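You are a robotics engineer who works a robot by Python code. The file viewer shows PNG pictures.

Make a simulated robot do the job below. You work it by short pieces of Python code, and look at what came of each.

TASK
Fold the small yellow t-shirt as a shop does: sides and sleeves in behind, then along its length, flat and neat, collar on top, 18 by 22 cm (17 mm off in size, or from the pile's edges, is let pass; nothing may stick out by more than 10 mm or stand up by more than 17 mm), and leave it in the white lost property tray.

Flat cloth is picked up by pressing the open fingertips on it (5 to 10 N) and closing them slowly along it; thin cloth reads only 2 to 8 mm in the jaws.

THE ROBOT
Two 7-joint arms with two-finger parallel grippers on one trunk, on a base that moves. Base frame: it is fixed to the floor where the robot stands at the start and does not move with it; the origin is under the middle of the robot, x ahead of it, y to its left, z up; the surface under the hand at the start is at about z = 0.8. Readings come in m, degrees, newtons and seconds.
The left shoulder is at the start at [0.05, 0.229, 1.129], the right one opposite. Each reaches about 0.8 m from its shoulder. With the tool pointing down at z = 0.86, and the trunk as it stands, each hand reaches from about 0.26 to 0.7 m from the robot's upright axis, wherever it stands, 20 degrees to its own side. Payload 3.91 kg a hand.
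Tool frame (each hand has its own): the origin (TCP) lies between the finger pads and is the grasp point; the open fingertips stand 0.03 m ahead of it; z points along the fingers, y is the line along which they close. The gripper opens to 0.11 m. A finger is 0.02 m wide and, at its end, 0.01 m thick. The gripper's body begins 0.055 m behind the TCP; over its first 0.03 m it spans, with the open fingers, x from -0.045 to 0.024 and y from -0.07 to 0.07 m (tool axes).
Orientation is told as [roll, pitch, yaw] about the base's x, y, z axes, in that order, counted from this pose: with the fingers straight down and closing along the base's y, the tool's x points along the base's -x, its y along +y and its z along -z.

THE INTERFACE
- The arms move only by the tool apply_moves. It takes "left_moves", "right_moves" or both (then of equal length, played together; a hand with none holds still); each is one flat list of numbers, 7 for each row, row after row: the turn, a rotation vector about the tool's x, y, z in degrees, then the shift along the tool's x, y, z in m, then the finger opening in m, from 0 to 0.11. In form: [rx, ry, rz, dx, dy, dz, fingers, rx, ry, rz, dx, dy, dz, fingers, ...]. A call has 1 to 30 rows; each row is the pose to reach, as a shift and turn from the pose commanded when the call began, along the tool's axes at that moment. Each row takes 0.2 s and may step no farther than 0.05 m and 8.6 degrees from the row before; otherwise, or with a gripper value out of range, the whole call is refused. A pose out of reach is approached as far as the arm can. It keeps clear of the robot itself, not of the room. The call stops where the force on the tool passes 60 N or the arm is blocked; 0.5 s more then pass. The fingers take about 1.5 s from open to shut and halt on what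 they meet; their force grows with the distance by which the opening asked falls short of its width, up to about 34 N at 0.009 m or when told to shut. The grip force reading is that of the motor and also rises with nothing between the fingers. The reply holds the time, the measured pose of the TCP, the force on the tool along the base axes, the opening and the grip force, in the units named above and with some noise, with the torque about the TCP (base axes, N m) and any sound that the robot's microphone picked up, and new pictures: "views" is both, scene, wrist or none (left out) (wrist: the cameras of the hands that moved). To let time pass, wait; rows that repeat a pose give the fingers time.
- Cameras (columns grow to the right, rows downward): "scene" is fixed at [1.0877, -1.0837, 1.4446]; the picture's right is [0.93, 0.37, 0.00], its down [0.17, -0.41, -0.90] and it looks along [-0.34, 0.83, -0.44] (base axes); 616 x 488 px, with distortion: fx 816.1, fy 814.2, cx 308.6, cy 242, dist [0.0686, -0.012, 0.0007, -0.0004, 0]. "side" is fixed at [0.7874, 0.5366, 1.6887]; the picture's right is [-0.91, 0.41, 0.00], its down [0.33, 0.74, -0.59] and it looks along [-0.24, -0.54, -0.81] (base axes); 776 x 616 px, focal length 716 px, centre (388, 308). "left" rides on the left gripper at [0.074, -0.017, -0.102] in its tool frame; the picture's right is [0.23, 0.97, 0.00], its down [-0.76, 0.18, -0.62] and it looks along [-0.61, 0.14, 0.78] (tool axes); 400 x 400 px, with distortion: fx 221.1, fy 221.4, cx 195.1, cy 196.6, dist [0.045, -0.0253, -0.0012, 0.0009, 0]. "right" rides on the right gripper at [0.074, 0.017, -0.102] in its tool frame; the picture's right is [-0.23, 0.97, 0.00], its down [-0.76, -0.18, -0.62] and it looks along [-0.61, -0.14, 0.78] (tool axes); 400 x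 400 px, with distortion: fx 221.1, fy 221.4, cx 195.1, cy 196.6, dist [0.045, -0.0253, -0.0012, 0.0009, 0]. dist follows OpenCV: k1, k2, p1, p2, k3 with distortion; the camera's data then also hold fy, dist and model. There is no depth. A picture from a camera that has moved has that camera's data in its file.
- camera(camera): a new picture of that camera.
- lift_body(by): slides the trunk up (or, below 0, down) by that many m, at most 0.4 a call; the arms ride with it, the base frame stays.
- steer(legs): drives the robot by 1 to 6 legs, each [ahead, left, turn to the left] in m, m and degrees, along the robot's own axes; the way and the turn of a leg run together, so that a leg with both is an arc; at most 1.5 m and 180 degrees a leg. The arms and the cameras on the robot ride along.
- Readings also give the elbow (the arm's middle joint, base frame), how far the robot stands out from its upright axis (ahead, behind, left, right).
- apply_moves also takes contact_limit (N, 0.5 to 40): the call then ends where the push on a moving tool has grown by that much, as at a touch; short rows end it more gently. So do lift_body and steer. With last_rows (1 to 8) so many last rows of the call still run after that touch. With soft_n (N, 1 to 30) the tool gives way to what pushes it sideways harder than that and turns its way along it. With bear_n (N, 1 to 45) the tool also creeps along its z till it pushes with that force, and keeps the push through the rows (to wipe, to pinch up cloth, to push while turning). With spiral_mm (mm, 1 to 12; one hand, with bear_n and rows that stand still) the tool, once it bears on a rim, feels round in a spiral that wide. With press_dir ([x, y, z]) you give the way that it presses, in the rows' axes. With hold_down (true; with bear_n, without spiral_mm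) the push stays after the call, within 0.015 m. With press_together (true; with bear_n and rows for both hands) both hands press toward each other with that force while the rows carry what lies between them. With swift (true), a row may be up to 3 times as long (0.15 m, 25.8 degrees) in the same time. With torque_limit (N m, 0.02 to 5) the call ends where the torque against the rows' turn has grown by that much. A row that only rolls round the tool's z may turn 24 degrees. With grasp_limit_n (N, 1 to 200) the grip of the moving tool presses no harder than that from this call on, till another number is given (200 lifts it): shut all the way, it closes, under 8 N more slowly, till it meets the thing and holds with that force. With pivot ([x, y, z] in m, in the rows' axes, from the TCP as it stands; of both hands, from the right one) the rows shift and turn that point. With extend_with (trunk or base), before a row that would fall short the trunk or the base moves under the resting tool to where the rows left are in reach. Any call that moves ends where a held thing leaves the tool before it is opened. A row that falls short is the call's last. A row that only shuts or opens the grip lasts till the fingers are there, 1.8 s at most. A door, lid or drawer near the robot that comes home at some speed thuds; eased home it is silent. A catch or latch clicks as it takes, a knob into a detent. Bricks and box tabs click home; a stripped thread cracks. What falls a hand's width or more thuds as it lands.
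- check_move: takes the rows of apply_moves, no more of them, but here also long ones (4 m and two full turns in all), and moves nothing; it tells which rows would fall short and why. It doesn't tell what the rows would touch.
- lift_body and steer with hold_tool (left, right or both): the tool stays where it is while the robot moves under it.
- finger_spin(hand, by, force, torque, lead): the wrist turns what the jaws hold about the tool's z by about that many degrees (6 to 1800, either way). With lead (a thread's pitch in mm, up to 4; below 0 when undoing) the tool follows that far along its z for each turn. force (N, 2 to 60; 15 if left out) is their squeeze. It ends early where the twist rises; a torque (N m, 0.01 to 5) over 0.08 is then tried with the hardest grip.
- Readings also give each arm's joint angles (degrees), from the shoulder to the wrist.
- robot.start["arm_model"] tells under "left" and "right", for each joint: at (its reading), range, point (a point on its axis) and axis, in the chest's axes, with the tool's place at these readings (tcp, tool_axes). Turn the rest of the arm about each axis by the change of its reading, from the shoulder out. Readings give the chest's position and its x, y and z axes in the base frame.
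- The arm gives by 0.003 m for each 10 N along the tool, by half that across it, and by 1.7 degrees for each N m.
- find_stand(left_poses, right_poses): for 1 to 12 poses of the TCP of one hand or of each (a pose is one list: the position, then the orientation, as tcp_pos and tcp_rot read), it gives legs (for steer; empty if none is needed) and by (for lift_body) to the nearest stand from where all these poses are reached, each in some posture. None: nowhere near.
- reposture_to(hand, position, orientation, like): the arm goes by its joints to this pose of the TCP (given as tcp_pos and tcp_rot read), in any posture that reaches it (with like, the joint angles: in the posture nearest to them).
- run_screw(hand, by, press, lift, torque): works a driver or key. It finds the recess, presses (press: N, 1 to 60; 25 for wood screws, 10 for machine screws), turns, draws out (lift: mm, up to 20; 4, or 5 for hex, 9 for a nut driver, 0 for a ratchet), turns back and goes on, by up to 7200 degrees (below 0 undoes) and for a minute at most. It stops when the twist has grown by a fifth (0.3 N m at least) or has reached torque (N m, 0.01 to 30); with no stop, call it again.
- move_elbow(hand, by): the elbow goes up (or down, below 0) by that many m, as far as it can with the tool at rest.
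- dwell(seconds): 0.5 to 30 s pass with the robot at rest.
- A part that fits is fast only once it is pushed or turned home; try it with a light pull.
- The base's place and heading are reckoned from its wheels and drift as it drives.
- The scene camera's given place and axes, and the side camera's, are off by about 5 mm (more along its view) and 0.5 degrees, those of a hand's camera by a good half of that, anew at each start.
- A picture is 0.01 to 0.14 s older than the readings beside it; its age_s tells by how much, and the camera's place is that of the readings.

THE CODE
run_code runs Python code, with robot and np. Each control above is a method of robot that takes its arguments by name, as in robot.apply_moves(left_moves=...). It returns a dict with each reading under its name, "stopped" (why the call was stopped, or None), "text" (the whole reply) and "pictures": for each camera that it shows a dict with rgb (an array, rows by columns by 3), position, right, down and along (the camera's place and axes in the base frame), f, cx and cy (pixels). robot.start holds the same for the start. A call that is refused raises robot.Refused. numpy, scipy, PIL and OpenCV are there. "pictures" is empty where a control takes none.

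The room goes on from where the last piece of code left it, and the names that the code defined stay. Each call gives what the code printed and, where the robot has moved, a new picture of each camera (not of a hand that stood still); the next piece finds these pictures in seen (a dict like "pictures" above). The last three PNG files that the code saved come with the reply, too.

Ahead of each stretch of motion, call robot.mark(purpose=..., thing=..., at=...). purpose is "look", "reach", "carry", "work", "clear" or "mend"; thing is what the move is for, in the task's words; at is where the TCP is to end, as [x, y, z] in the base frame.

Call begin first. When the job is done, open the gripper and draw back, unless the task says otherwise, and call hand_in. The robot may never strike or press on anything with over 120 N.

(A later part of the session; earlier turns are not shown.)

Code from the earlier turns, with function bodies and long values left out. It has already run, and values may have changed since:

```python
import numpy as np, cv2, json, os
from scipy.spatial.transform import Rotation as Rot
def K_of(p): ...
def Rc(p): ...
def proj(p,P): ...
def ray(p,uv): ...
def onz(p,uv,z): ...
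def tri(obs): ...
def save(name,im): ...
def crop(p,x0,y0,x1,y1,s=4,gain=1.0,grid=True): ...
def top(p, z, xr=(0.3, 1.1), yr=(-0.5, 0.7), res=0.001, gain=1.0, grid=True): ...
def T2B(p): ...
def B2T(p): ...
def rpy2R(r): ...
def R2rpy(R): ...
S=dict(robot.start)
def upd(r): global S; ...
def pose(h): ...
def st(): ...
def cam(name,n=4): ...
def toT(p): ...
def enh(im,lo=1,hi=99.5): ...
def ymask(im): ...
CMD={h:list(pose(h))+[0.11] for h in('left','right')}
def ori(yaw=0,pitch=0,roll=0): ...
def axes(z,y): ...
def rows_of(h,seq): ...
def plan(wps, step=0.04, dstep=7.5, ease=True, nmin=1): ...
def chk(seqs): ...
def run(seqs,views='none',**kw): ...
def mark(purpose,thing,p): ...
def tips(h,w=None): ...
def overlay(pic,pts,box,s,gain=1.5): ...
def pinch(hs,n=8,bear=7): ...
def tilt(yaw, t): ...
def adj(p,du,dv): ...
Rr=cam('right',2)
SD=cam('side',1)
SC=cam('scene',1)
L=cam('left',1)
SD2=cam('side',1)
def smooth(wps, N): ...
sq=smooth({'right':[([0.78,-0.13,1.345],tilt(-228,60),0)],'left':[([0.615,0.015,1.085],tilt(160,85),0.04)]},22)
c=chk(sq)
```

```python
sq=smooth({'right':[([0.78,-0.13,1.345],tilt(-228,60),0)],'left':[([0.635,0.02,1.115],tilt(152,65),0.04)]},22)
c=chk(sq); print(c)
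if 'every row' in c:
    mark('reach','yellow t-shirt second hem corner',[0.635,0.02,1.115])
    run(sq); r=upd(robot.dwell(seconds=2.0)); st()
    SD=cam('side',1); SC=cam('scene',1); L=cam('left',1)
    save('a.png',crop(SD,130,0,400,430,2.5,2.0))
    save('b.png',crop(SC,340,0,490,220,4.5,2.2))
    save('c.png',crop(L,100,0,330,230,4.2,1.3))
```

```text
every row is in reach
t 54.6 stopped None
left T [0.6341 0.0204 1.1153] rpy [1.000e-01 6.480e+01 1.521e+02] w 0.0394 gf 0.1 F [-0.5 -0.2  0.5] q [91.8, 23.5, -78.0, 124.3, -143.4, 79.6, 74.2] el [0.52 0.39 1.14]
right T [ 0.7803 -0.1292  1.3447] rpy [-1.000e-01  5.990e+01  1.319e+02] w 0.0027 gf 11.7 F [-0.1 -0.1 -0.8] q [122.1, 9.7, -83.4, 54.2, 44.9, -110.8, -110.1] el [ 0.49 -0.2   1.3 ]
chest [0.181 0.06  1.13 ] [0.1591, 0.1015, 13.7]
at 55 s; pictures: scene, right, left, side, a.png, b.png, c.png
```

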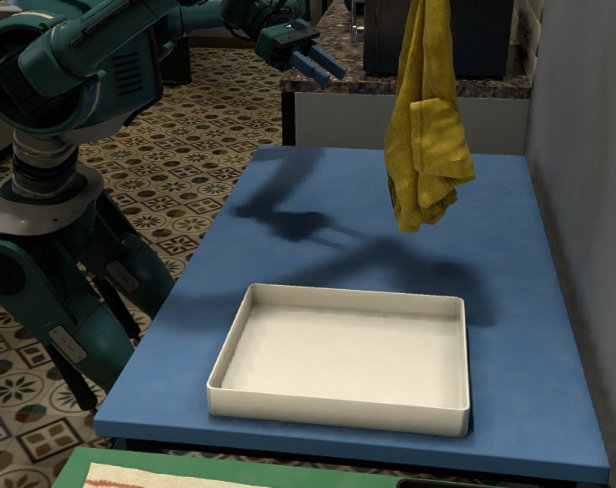

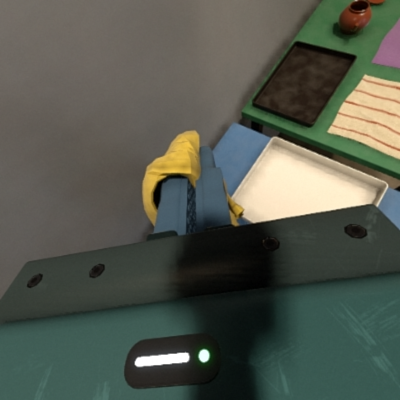

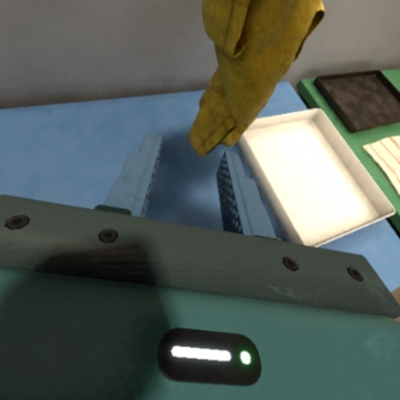

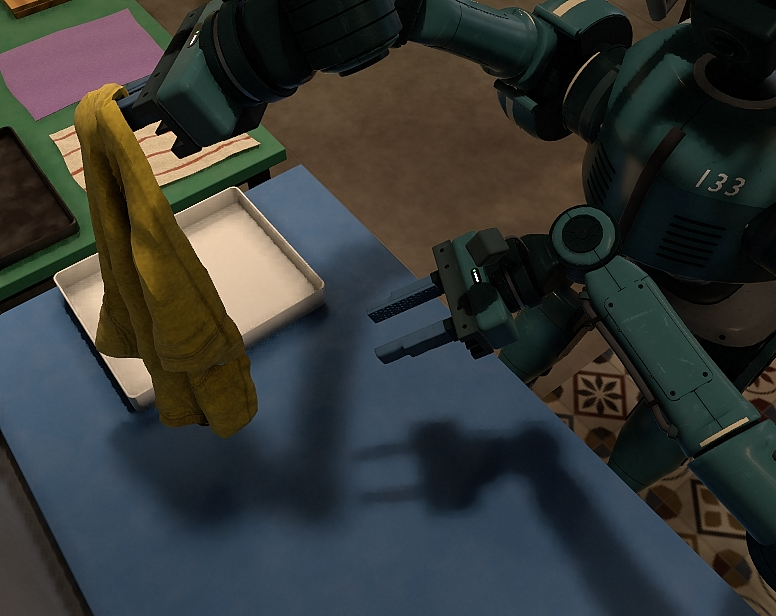

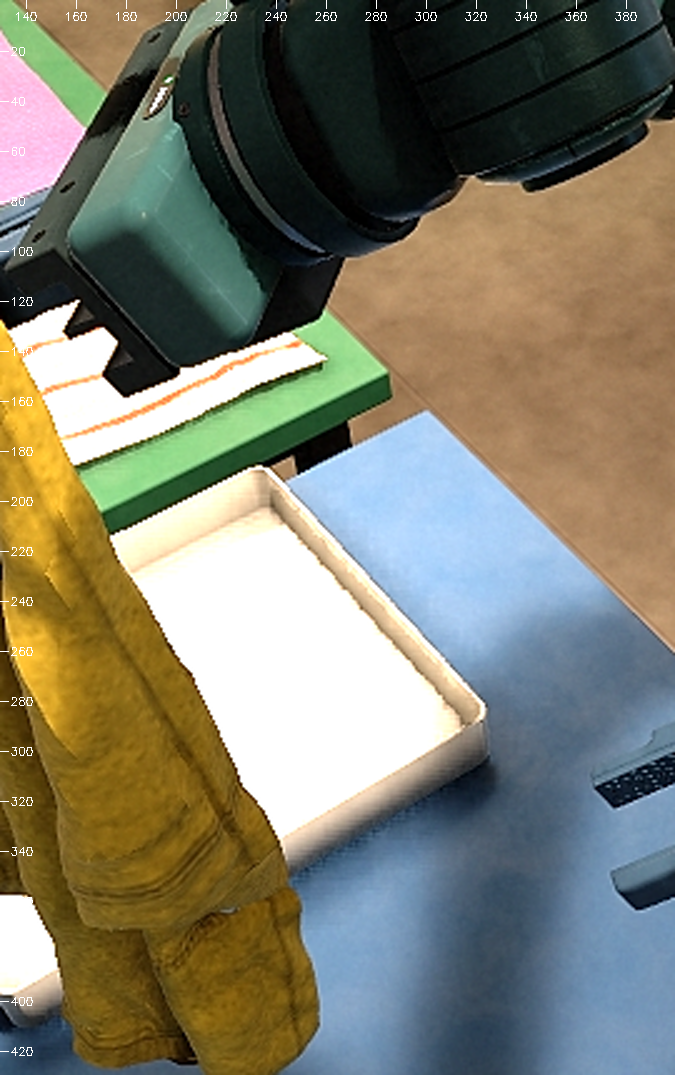

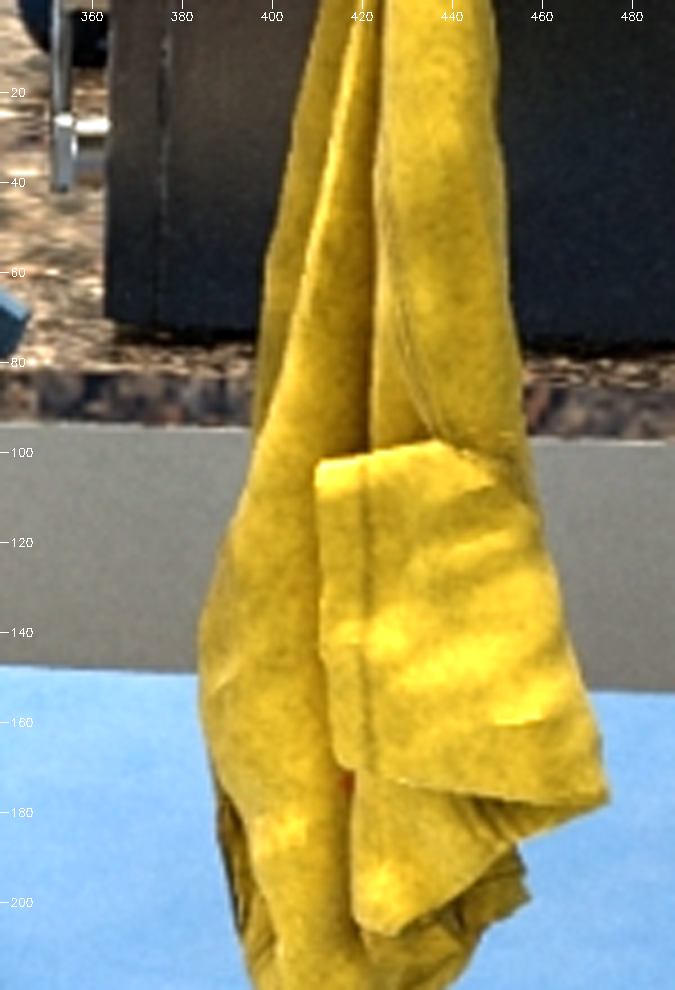

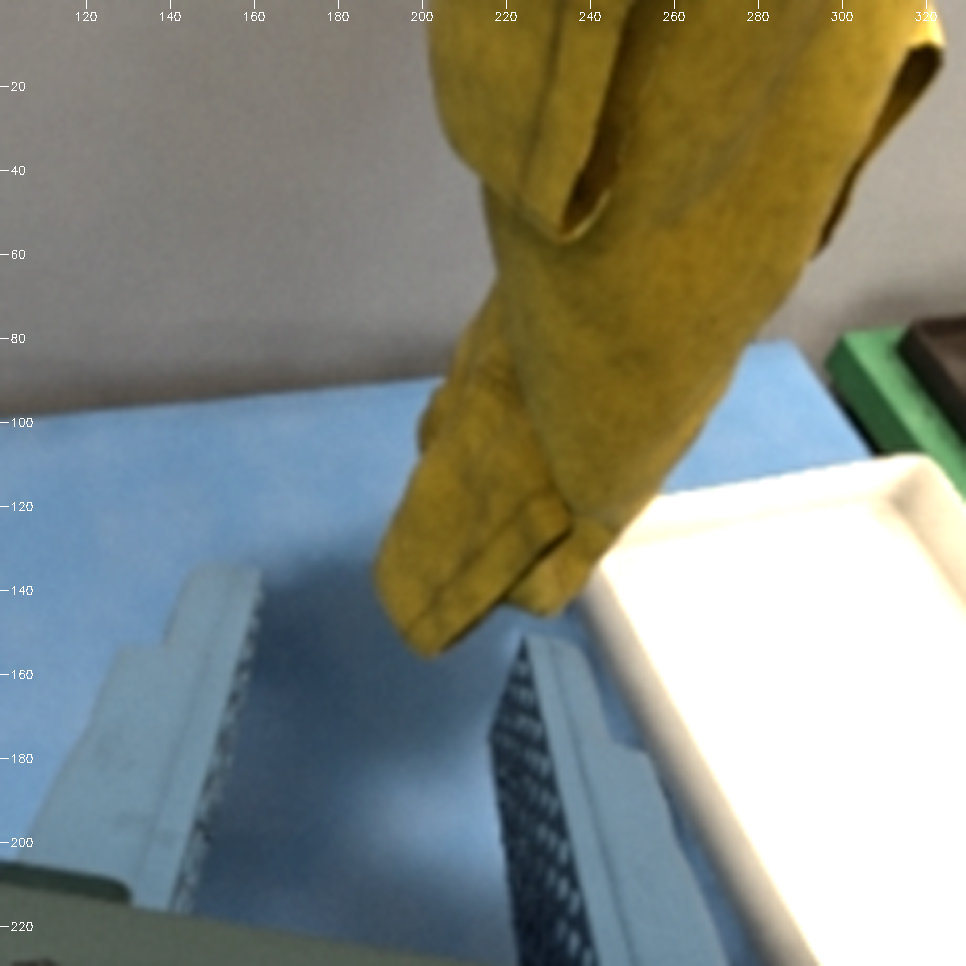

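```python
SD=cam('side',4); L=cam('left',4); SC=cam('scene',3)
save('a.png',crop(SD,135,230,275,400,6,2.6))
save('b.png',crop(L,190,0,280,80,10,1.9))
print(tri([(L,(233,55)),(SD,(243,353))]))
print(tri([(L,(203,155)),(SD,(224,437)),(adj(SC,-6.5,1),(403,231))]))
```

```text
(array([ 0.76825977, -0.06925987,  1.09344106]), [array([-11. ,   5.1]), array([ -3.4, -10.6])])
(array([ 0.79889298, -0.11138347,  0.87932846]), [array([-3.3,  0.3]), array([ 5.6, -9.5]), array([6.1, 1.7])])
at 55 s; pictures: a.png, b.png
```

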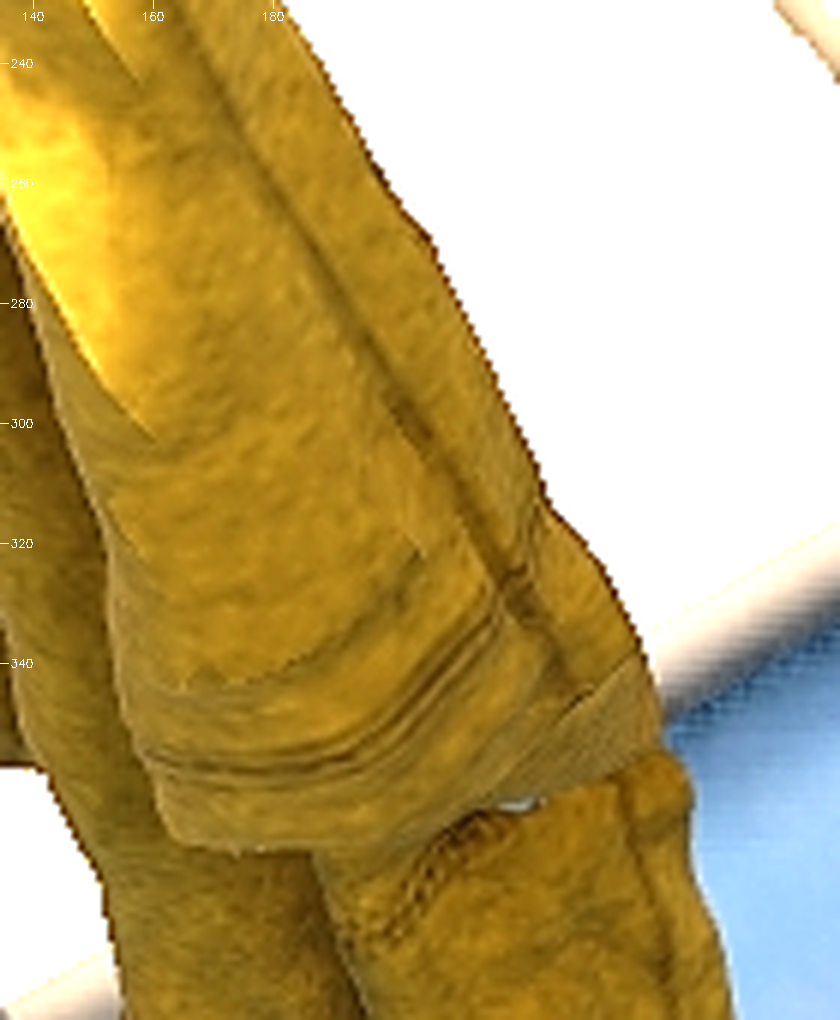

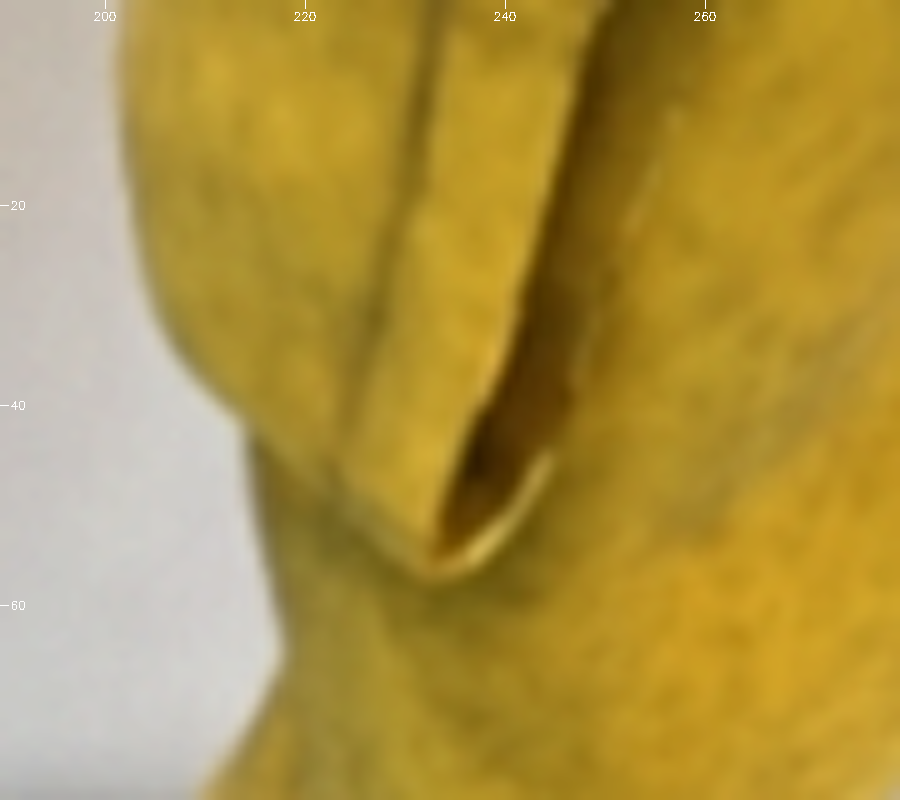

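```python
tp=tips('left')
print(proj(L,tp).round(1)); print(proj(SD,tp).round(1)); print(proj(SC,tp).round(1))
save('a.png',overlay(L,tp,(130,120,260,200),8,1.3))
save('b.png',np.hstack([overlay(SD,tp,(355,295,425,375),9,2.6),overlay(SC,tp,(295,45,365,125),9,2.6)]))
```

```text
[[163.3 170.5]
 [167.7 144.3]
 [148.8 167.6]
 [152.  140.9]
 [217.8 181.3]
 [226.6 157. ]
 [231.  183.8]
 [240.9 160. ]]
[[381.8 352.7]
 [372.9 343.8]
 [383.5 361.2]
 [374.6 352.4]
 [375.4 320.5]
 [366.7 311.2]
 [373.9 312.7]
 [365.2 303.3]]
[[343.5  75.5]
 [348.   65.4]
 [346.8  74.2]
 [351.3  64.2]
 [329.9  80.5]
 [334.4  70.3]
 [326.4  81.8]
 [330.9  71.5]]
at 55 s; pictures: a.png, b.png
```

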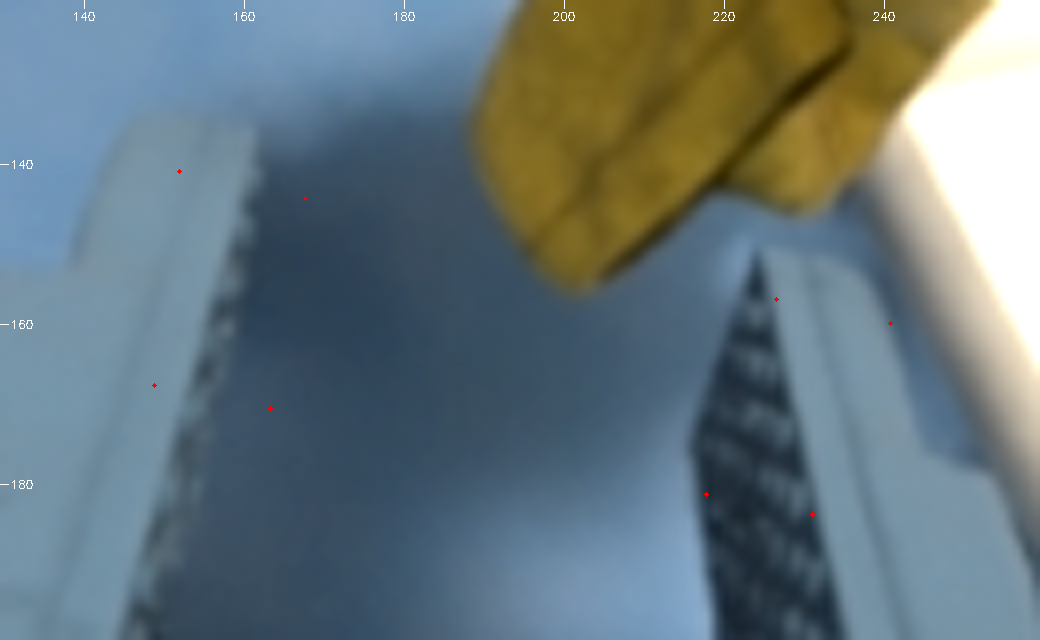

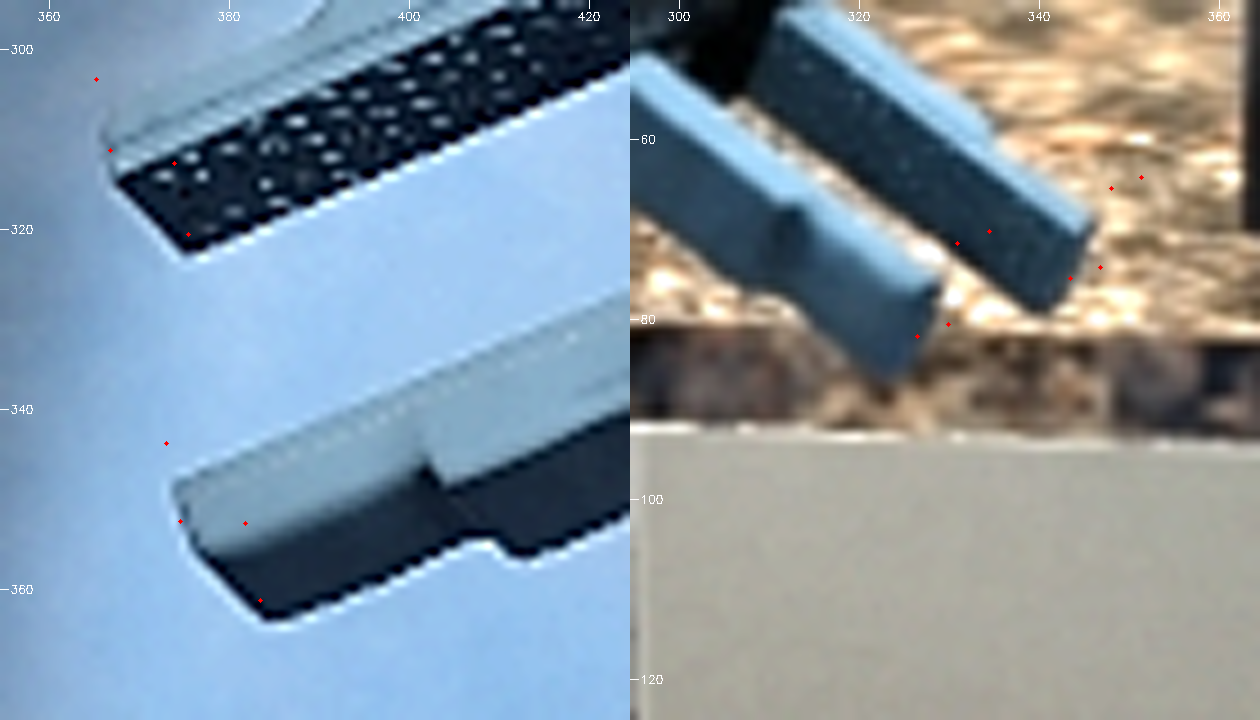

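```python
from scipy.optimize import least_squares
def shifted(p,t,rv=(0,0,0)):
    q=dict(p); M=Rc(p); q['position']=p['position']+np.asarray(t)@M
    M2=Rot.from_rotvec(rv).as_matrix()@M
    q['right'],q['down'],q['along']=M2; return q
obs=np.array([[162,135],[224,150.5],[216,175]]); tpw=tips('left',S['left_grip_width']+0.0008)
f=lambda x: np.r_[(proj(shifted(L,x[:3],x[3:]),tpw[[1,5,4]])-obs).ravel()/0.7,x[:3]/0.003,x[3:]/np.radians(0.3)]
sol=least_squares(f,np.zeros(6),x_scale=0.003); CL=sol.x; print(CL.round(4),f(CL).round(1))
Lc=shifted(L,CL[:3],CL[3:]); SDc=adj(SD,0.7,3.5)
print('V',tri([(Lc,(233,56)),(SDc,(245,353))]))
print('seam',tri([(Lc,(249,3)),(SDc,(225,315))]))
print('kink',tri([(Lc,(241,30)),(SDc,(238,332))]))
print('stitch@V',tri([(Lc,(223,46)),(SDc,(232,347))]))
print('stitch@seam',tri([(Lc,(232,2)),(SDc,(219,328))]))
print('sleeve',tri([(Lc,(203,155)),(SDc,(224,437)),(adj(SC,-3,4),(403,231))]))
print('sleeve',tri([(Lc,(203,155)),(SDc,(250,425)),(adj(SC,-3,4),(403,231))]))
```

```text
[ 0.0023  0.0039  0.0039  0.0018 -0.0011  0.0018] [ 0.5  1.3  0.4 -1.3 -0.9  0.1  0.8  1.3  1.3  0.3 -0.2  0.3]
V (array([ 0.76466946, -0.07341227,  1.08843258]), [array([-9.3,  4.4]), array([-2.9, -8.9])])
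seam (array([ 0.76967466, -0.08288676,  1.132801  ]), [array([-0.4,  0.2]), array([-0.1, -0.3])])
kink (array([ 0.76421026, -0.07627496,  1.11377959]), [array([-5. ,  2.5]), array([-1.3, -4.4])])
stitch@V (array([ 0.77534006, -0.07393733,  1.0945974 ]), [array([-1.2,  0.7]), array([-0.5, -1.2])])
stitch@seam (array([ 0.78129941, -0.07531285,  1.12802011]), [array([ 0.8, -0.4]), array([0.1, 0.7])])
sleeve (array([ 0.79404363, -0.11198235,  0.88272054]), [array([-3. , -1.5]), array([ 9. , -9.8]), array([6.7, 2.8])])
sleeve (array([ 0.78106341, -0.10672473,  0.88696398]), [array([-2.4,  3.3]), array([-6.4, -2.1]), array([-1.2, -1.4])])
at 55 s; pictures: none, as the robot has not moved
```

```python
se=np.array([0.770,-0.083,1.133])
Rl=tilt(195,72)
pg=se-0.065*Rl[:,2]
sq=plan({'left':[(pg,Rl,0.03)]},step=0.025,dstep=6)
c=chk(sq); print(pg,len(sq['left']),c)
if 'every row' in c:
    mark('reach','yellow t-shirt second hem corner',pg)
    run(sq); st()
    L0=Lc
    def camL(n=2): return shifted(cam('left',n),CL[:3],CL[3:])
    L=camL(3); SD=cam('side',3); SC=cam('scene',3)
    save('a.png',overlay(L,np.vstack([tips('left'),se]),(120,20,300,220),5,1.8))
    save('b.png',overlay(SD,np.vstack([tips('left'),se]),(170,250,330,390),6,2.6))
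```

```text
[ 0.71028775 -0.09899985  1.1530861 ] 9 every row is in reach
t 56.8 stopped None
left T [ 0.7089 -0.0993  1.1534] rpy [  -0.4   71.7 -165.6] w 0.0304 gf 0.1 F [-0.1  0.2  0.4] q [110.0, -22.4, -95.3, 64.9, -138.6, 98.9, 96.7] el [0.49 0.15 1.22]
right T [ 0.7803 -0.1292  1.3447] rpy [-1.00e-01  5.99e+01  1.32e+02] w 0.0027 gf 11.3 F [-0.  -0.1 -0.7] q [122.1, 9.7, -83.4, 54.2, 44.9, -110.8, -110.1] el [ 0.49 -0.2   1.3 ]
chest [0.181 0.06  1.13 ] [0.1591, 0.1016, 13.7]
at 57 s; pictures: scene, left, side, a.png, b.png
```

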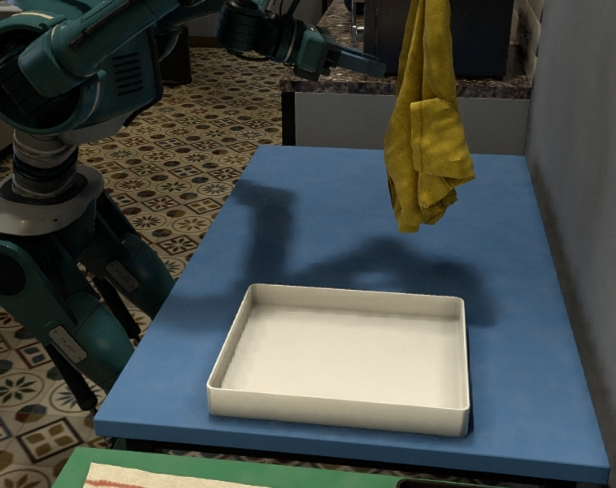

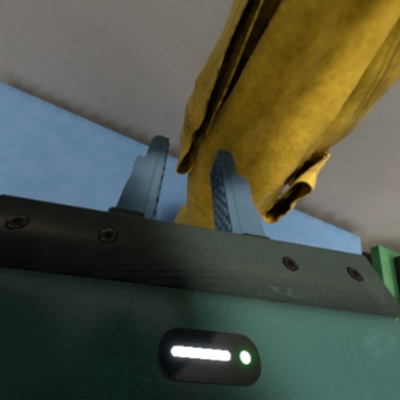

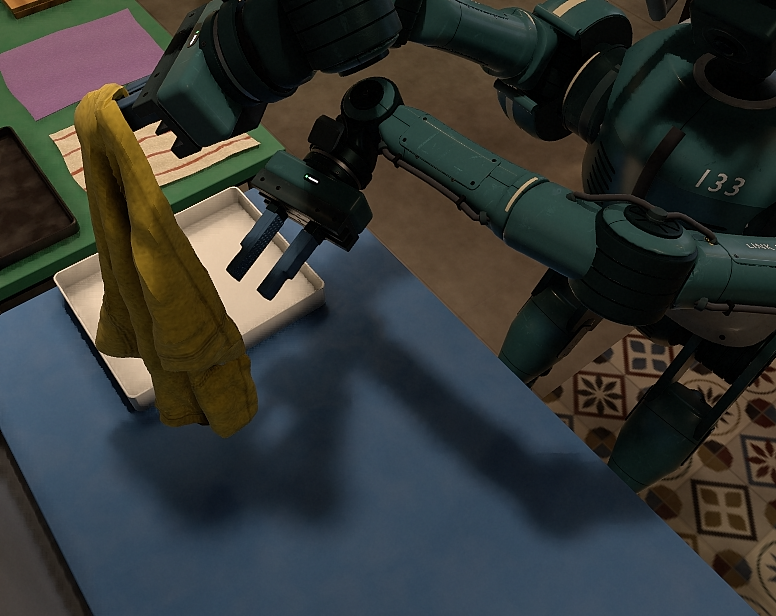

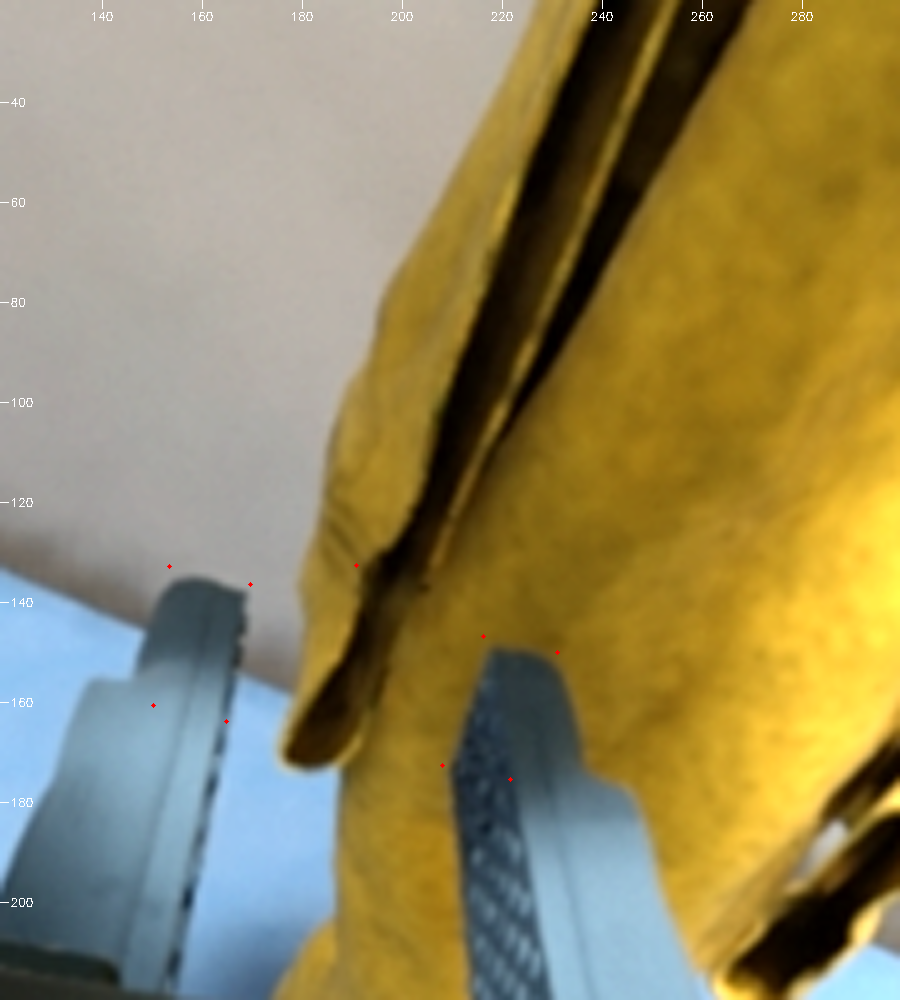

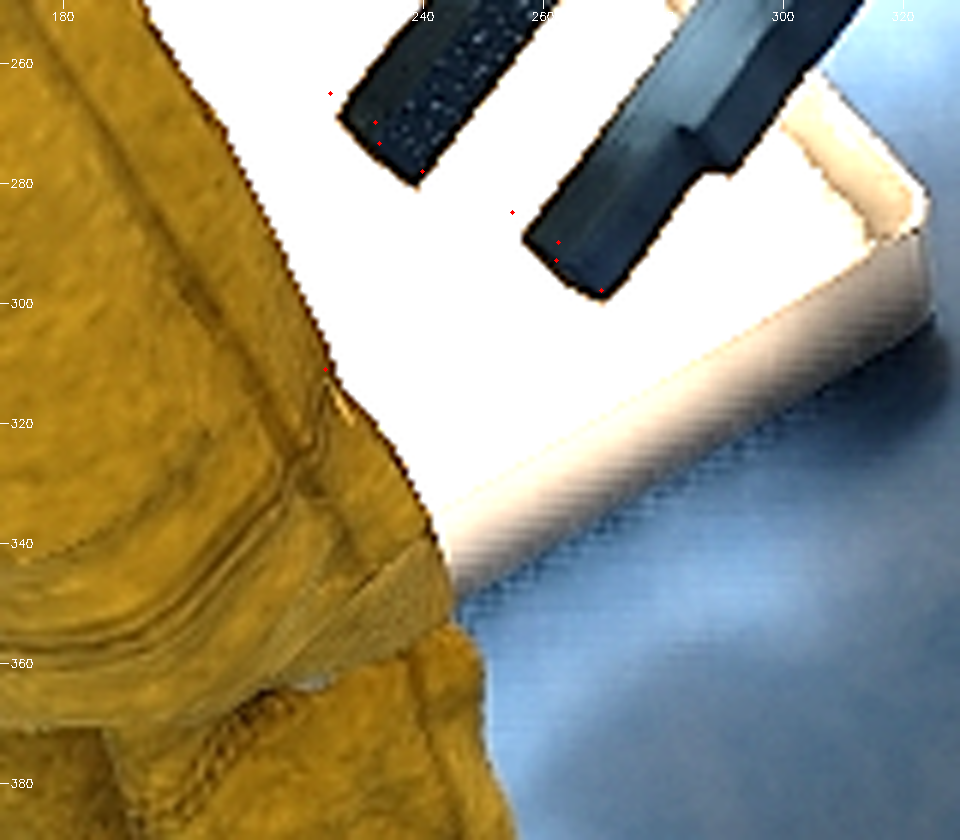

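```python
def curve_match(p1,pts1,p2,poly2):
    poly2=np.array(poly2,float); s=np.r_[0,np.cumsum(np.linalg.norm(np.diff(poly2,axis=0),axis=1))]
    t=np.linspace(0,s[-1],300); Q=np.c_[np.interp(t,s,poly2[:,0]),np.interp(t,s,poly2[:,1])]
    out=[]
    for a in pts1:
        best=min((np.abs(np.array(e)).sum(),tuple(X),tuple(q)) for q in Q for X,e in [tri([(p1,a),(p2,q)])])
        out.append((np.array(best[1]),np.round(best[2]),round(best[0],1)))
    return out
p,R=pose('left')
outer=[(237,22),(228,45),(218,75),(208,100),(203,120),(198,129),(193,133),(190,146),(178,165),(176,171)]
inner=[(255,22),(245,48),(232,75),(220,100),(210,120),(205,135),(197,150),(191,167),(185,173)]
for X,q,e in curve_match(L0,[(250,0),(248,8),(245,18),(241,30),(236,42),(233,55)],L,outer): print('outer',(R.T@(X-p)).round(4),q,e)
for X,q,e in curve_match(L0,[(258,8),(253,20),(248,35),(244,46),(238,55)],L,inner): print('inner',(R.T@(X-p)).round(4),q,e)
print('seam',(R.T@(tri([(L0,(249,3)),(L,(193,132)),(adj(SD,1,3.5),(225,315))])[0]-p)).round(4))
print('stitch',(R.T@(tri([(L0,(232,2)),(L,(185,121)),(adj(SD,1,3.5),(219,328))])[0]-p)).round(4))
```

```text
outer [0.0016 0.0029 0.068 ] [195. 131.] 0.2
outer [-0.0033  0.0017  0.0678] [192. 137.] 0.1
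outer [-0.0103  0.0019  0.0697] [190. 144.] 0.0
outer [-0.0187  0.0001  0.0706] [186. 152.] 0.2
outer [-0.0278 -0.0023  0.0726] [182. 159.] 0.0
outer [-0.0377 -0.0047  0.072 ] [177. 168.] 0.2
inner [-0.0034  0.0096  0.0636] [202. 141.] 0.2
inner [-0.0117  0.0082  0.0656] [197. 149.] 0.0
inner [-0.023   0.0075  0.0678] [194. 160.] 0.2
inner [-0.0321  0.0072  0.0702] [191. 167.] 0.2
inner [-0.04    0.0047  0.074 ] [187. 171.] 0.2
seam [0.0004 0.0007 0.0668]
stitch [ 0.0015 -0.0055  0.0804]
at 57 s; pictures: none, as the robot has not moved
```

```python
def rel(h,d,g=None):
    p,R,g0=CMD[h]; return (p+R@np.array(d,float),R,g0 if g is None else g)
w=rel('left',[0,-0.0105,0.029])
mark('reach','yellow t-shirt second hem corner',w[0])
run(plan({'left':[w]},step=0.015)); st()
L1=L; L=camL(3)
p,R=pose('left')
save('a.png',overlay(L,np.vstack([tips('left'),se]),(140,90,270,220),7,1.8))
```

```text
t 58.6 stopped None
left T [ 0.7325 -0.0827  1.1445] rpy [  -0.2   71.8 -165.6] w 0.0304 gf 0.1 F [-0.1  0.   1. ] q [108.6, -19.4, -96.9, 65.4, -139.7, 95.9, 96.4] el [0.5  0.17 1.22]
right T [ 0.7804 -0.1293  1.3447] rpy [-1.000e-01  5.990e+01  1.319e+02] w 0.0027 gf 11.8 F [-0.  -0.1 -0.5] q [122.1, 9.7, -83.4, 54.2, 44.9, -110.8, -110.1] el [ 0.49 -0.2   1.3 ]
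chest [0.181 0.06  1.13 ] [0.1591, 0.1015, 13.7]
at 59 s; pictures: scene, left, side, a.png
```

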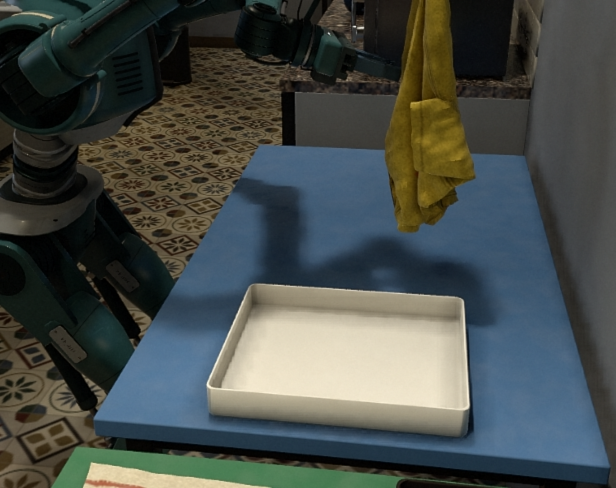

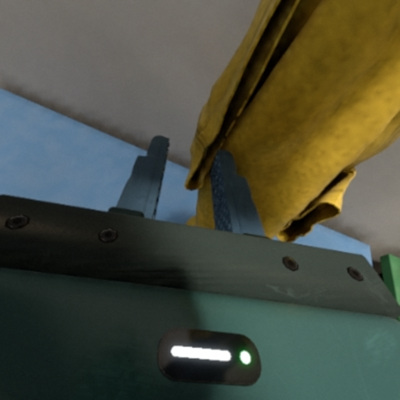

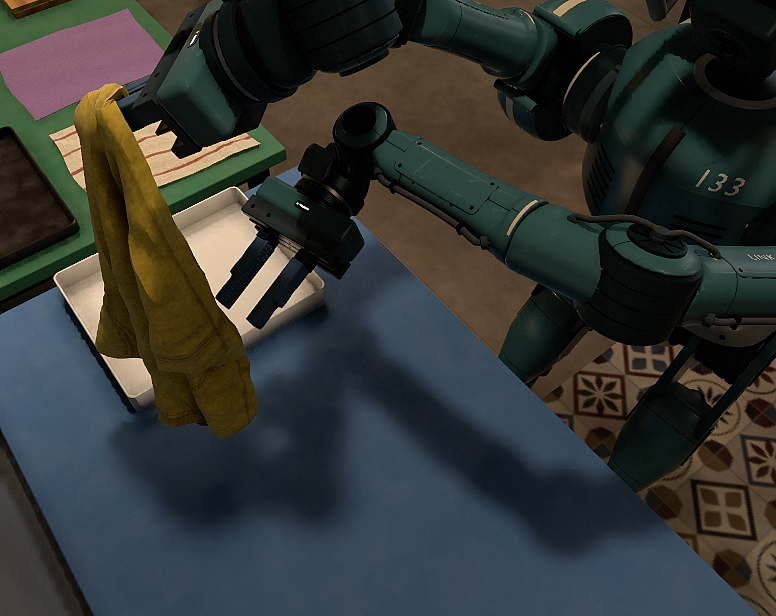

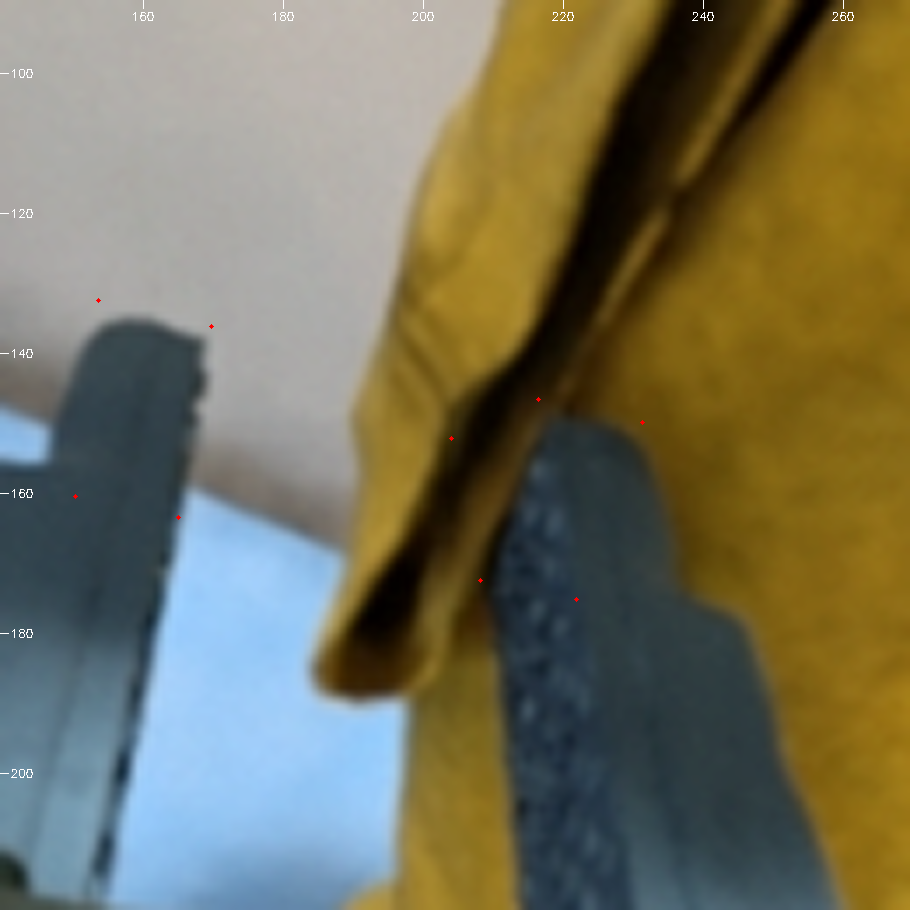

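```python
seq=[rel('left',[-0.003,-0.0025,0.003]),rel('left',[-0.003,-0.003,0.009]),rel('left',[-0.003,-0.004,0.016]),rel('left',[-0.003,-0.0055,0.023]),rel('left',[-0.003,-0.007,0.029])]
mark('reach','yellow t-shirt second hem corner',seq[-1][0])
run({'left':seq}); st()
L=camL(2); SD=cam('side',2)
save('a.png',crop(L,140,70,280,230,6,1.8))
save('b.png',crop(SD,170,260,300,390,6,2.6))
```

```text
t 60.9 stopped None
left T [ 0.7561 -0.0684  1.1326] rpy [-1.000e-01  7.180e+01 -1.654e+02] w 0.0304 gf 0.0 F [-0.2 -0.3  0.7] q [106.8, -17.5, -98.6, 64.3, -141.0, 92.6, 96.1] el [0.51 0.18 1.21]
right T [ 0.7804 -0.1293  1.3447] rpy [-1.000e-01  5.990e+01  1.319e+02] w 0.0027 gf 12.1 F [ 0.  -0.2 -0.6] q [122.1, 9.7, -83.4, 54.2, 44.9, -110.8, -110.1] el [ 0.49 -0.2   1.3 ]
chest [0.181 0.06  1.13 ] [0.1591, 0.1015, 13.7]
at 62 s; pictures: scene, left, side, a.png, b.png
```

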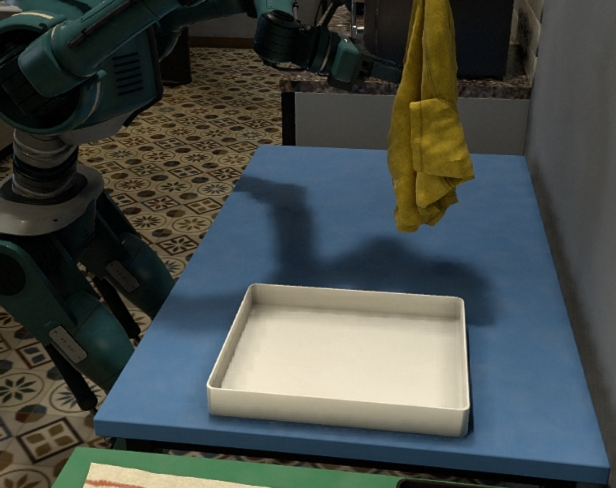

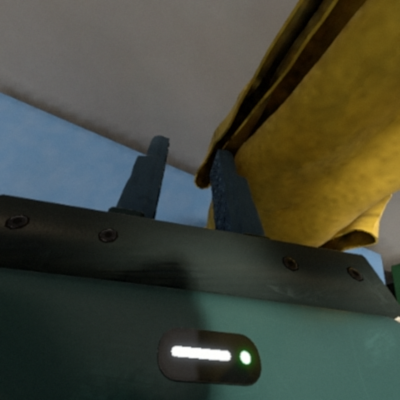

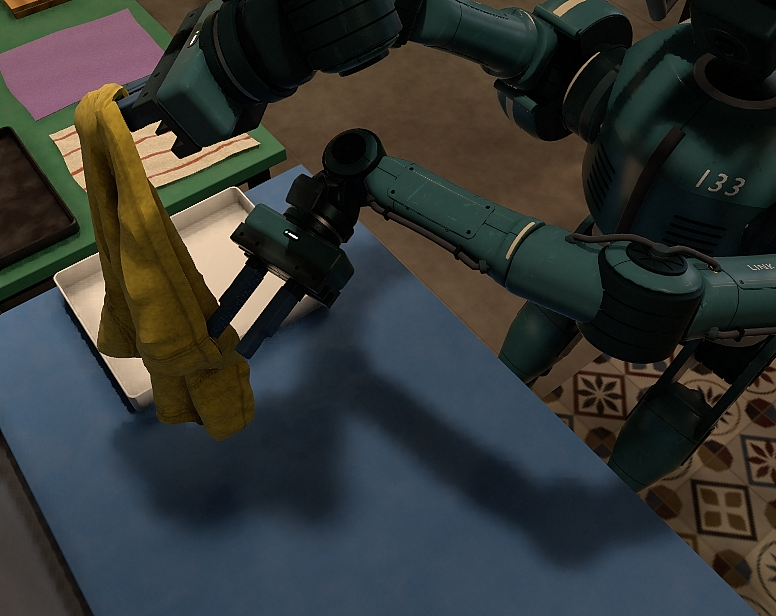

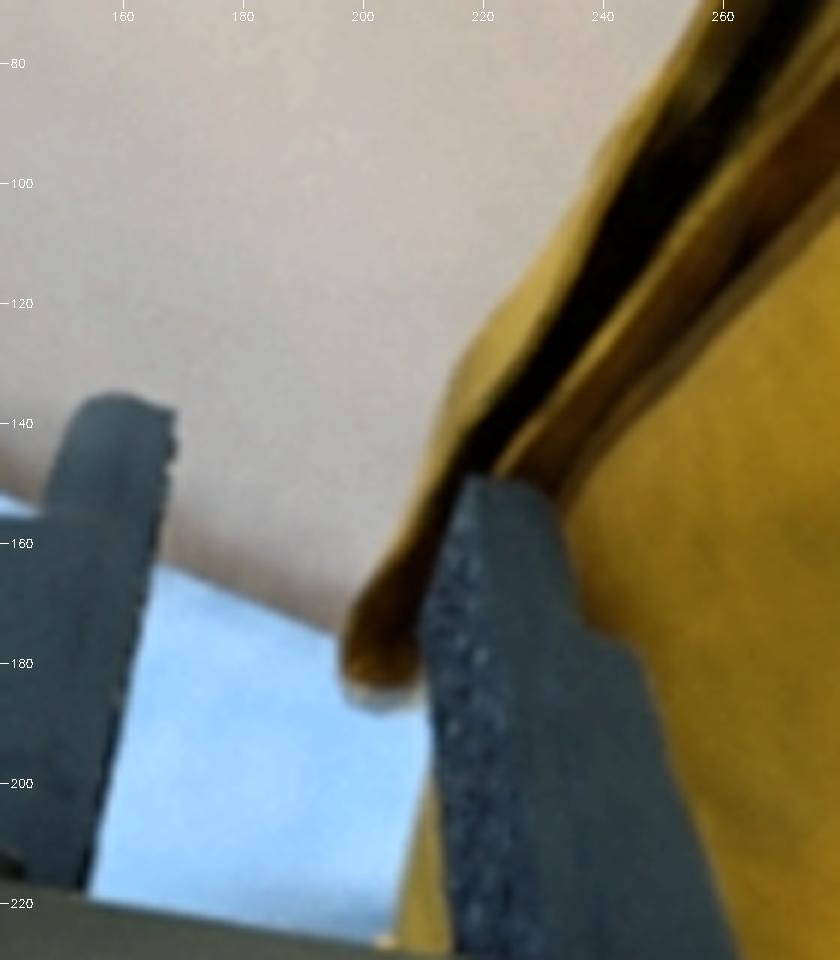

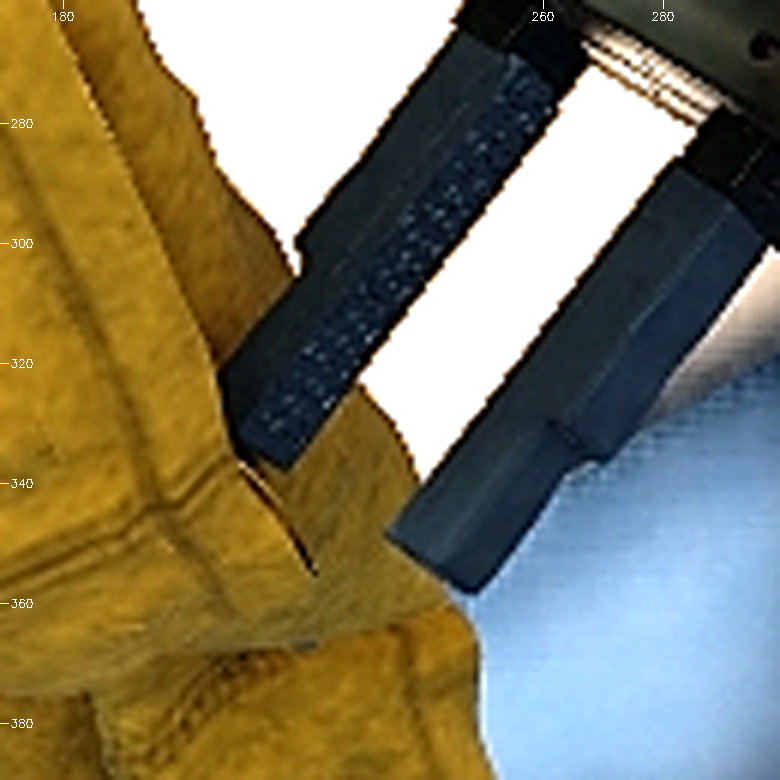

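```python
seq=[rel('left',[0,0,-0.012]),rel('left',[-0.008,0.006,-0.026]),rel('left',[-0.02,0.014,-0.028],0.034),rel('left',[-0.027,0.0145,-0.022],0.034),rel('left',[-0.027,0.0145,-0.012],0.034),rel('left',[-0.027,0.013,-0.002],0.034),rel('left',[-0.027,0.011,0.005],0.034)]
mark('mend','yellow t-shirt second hem corner',seq[-1][0])
run({'left':seq}); st()
L=camL(2); SD=cam('side',2)
save('a.png',crop(L,140,70,280,230,6,1.8))
save('b.png',crop(SD,170,280,300,410,6,2.6))
```

```text
t 63.9 stopped None
left T [ 0.7559 -0.0798  1.1047] rpy [-1.000e-01  7.180e+01 -1.654e+02] w 0.0343 gf 0.2 F [-0.3  0.1  1. ] q [104.0, -20.0, -100.8, 61.9, -142.3, 91.7, 98.1] el [0.51 0.16 1.2 ]
right T [ 0.7804 -0.1292  1.3447] rpy [-1.00e-01  5.99e+01  1.32e+02] w 0.0027 gf 12.0 F [ 0.2 -0.1 -0.5] q [122.1, 9.7, -83.4, 54.2, 44.9, -110.8, -110.1] el [ 0.49 -0.2   1.3 ]
chest [0.181 0.06  1.13 ] [0.1591, 0.1015, 13.7]
at 65 s; pictures: scene, left, side, a.png, b.png
```

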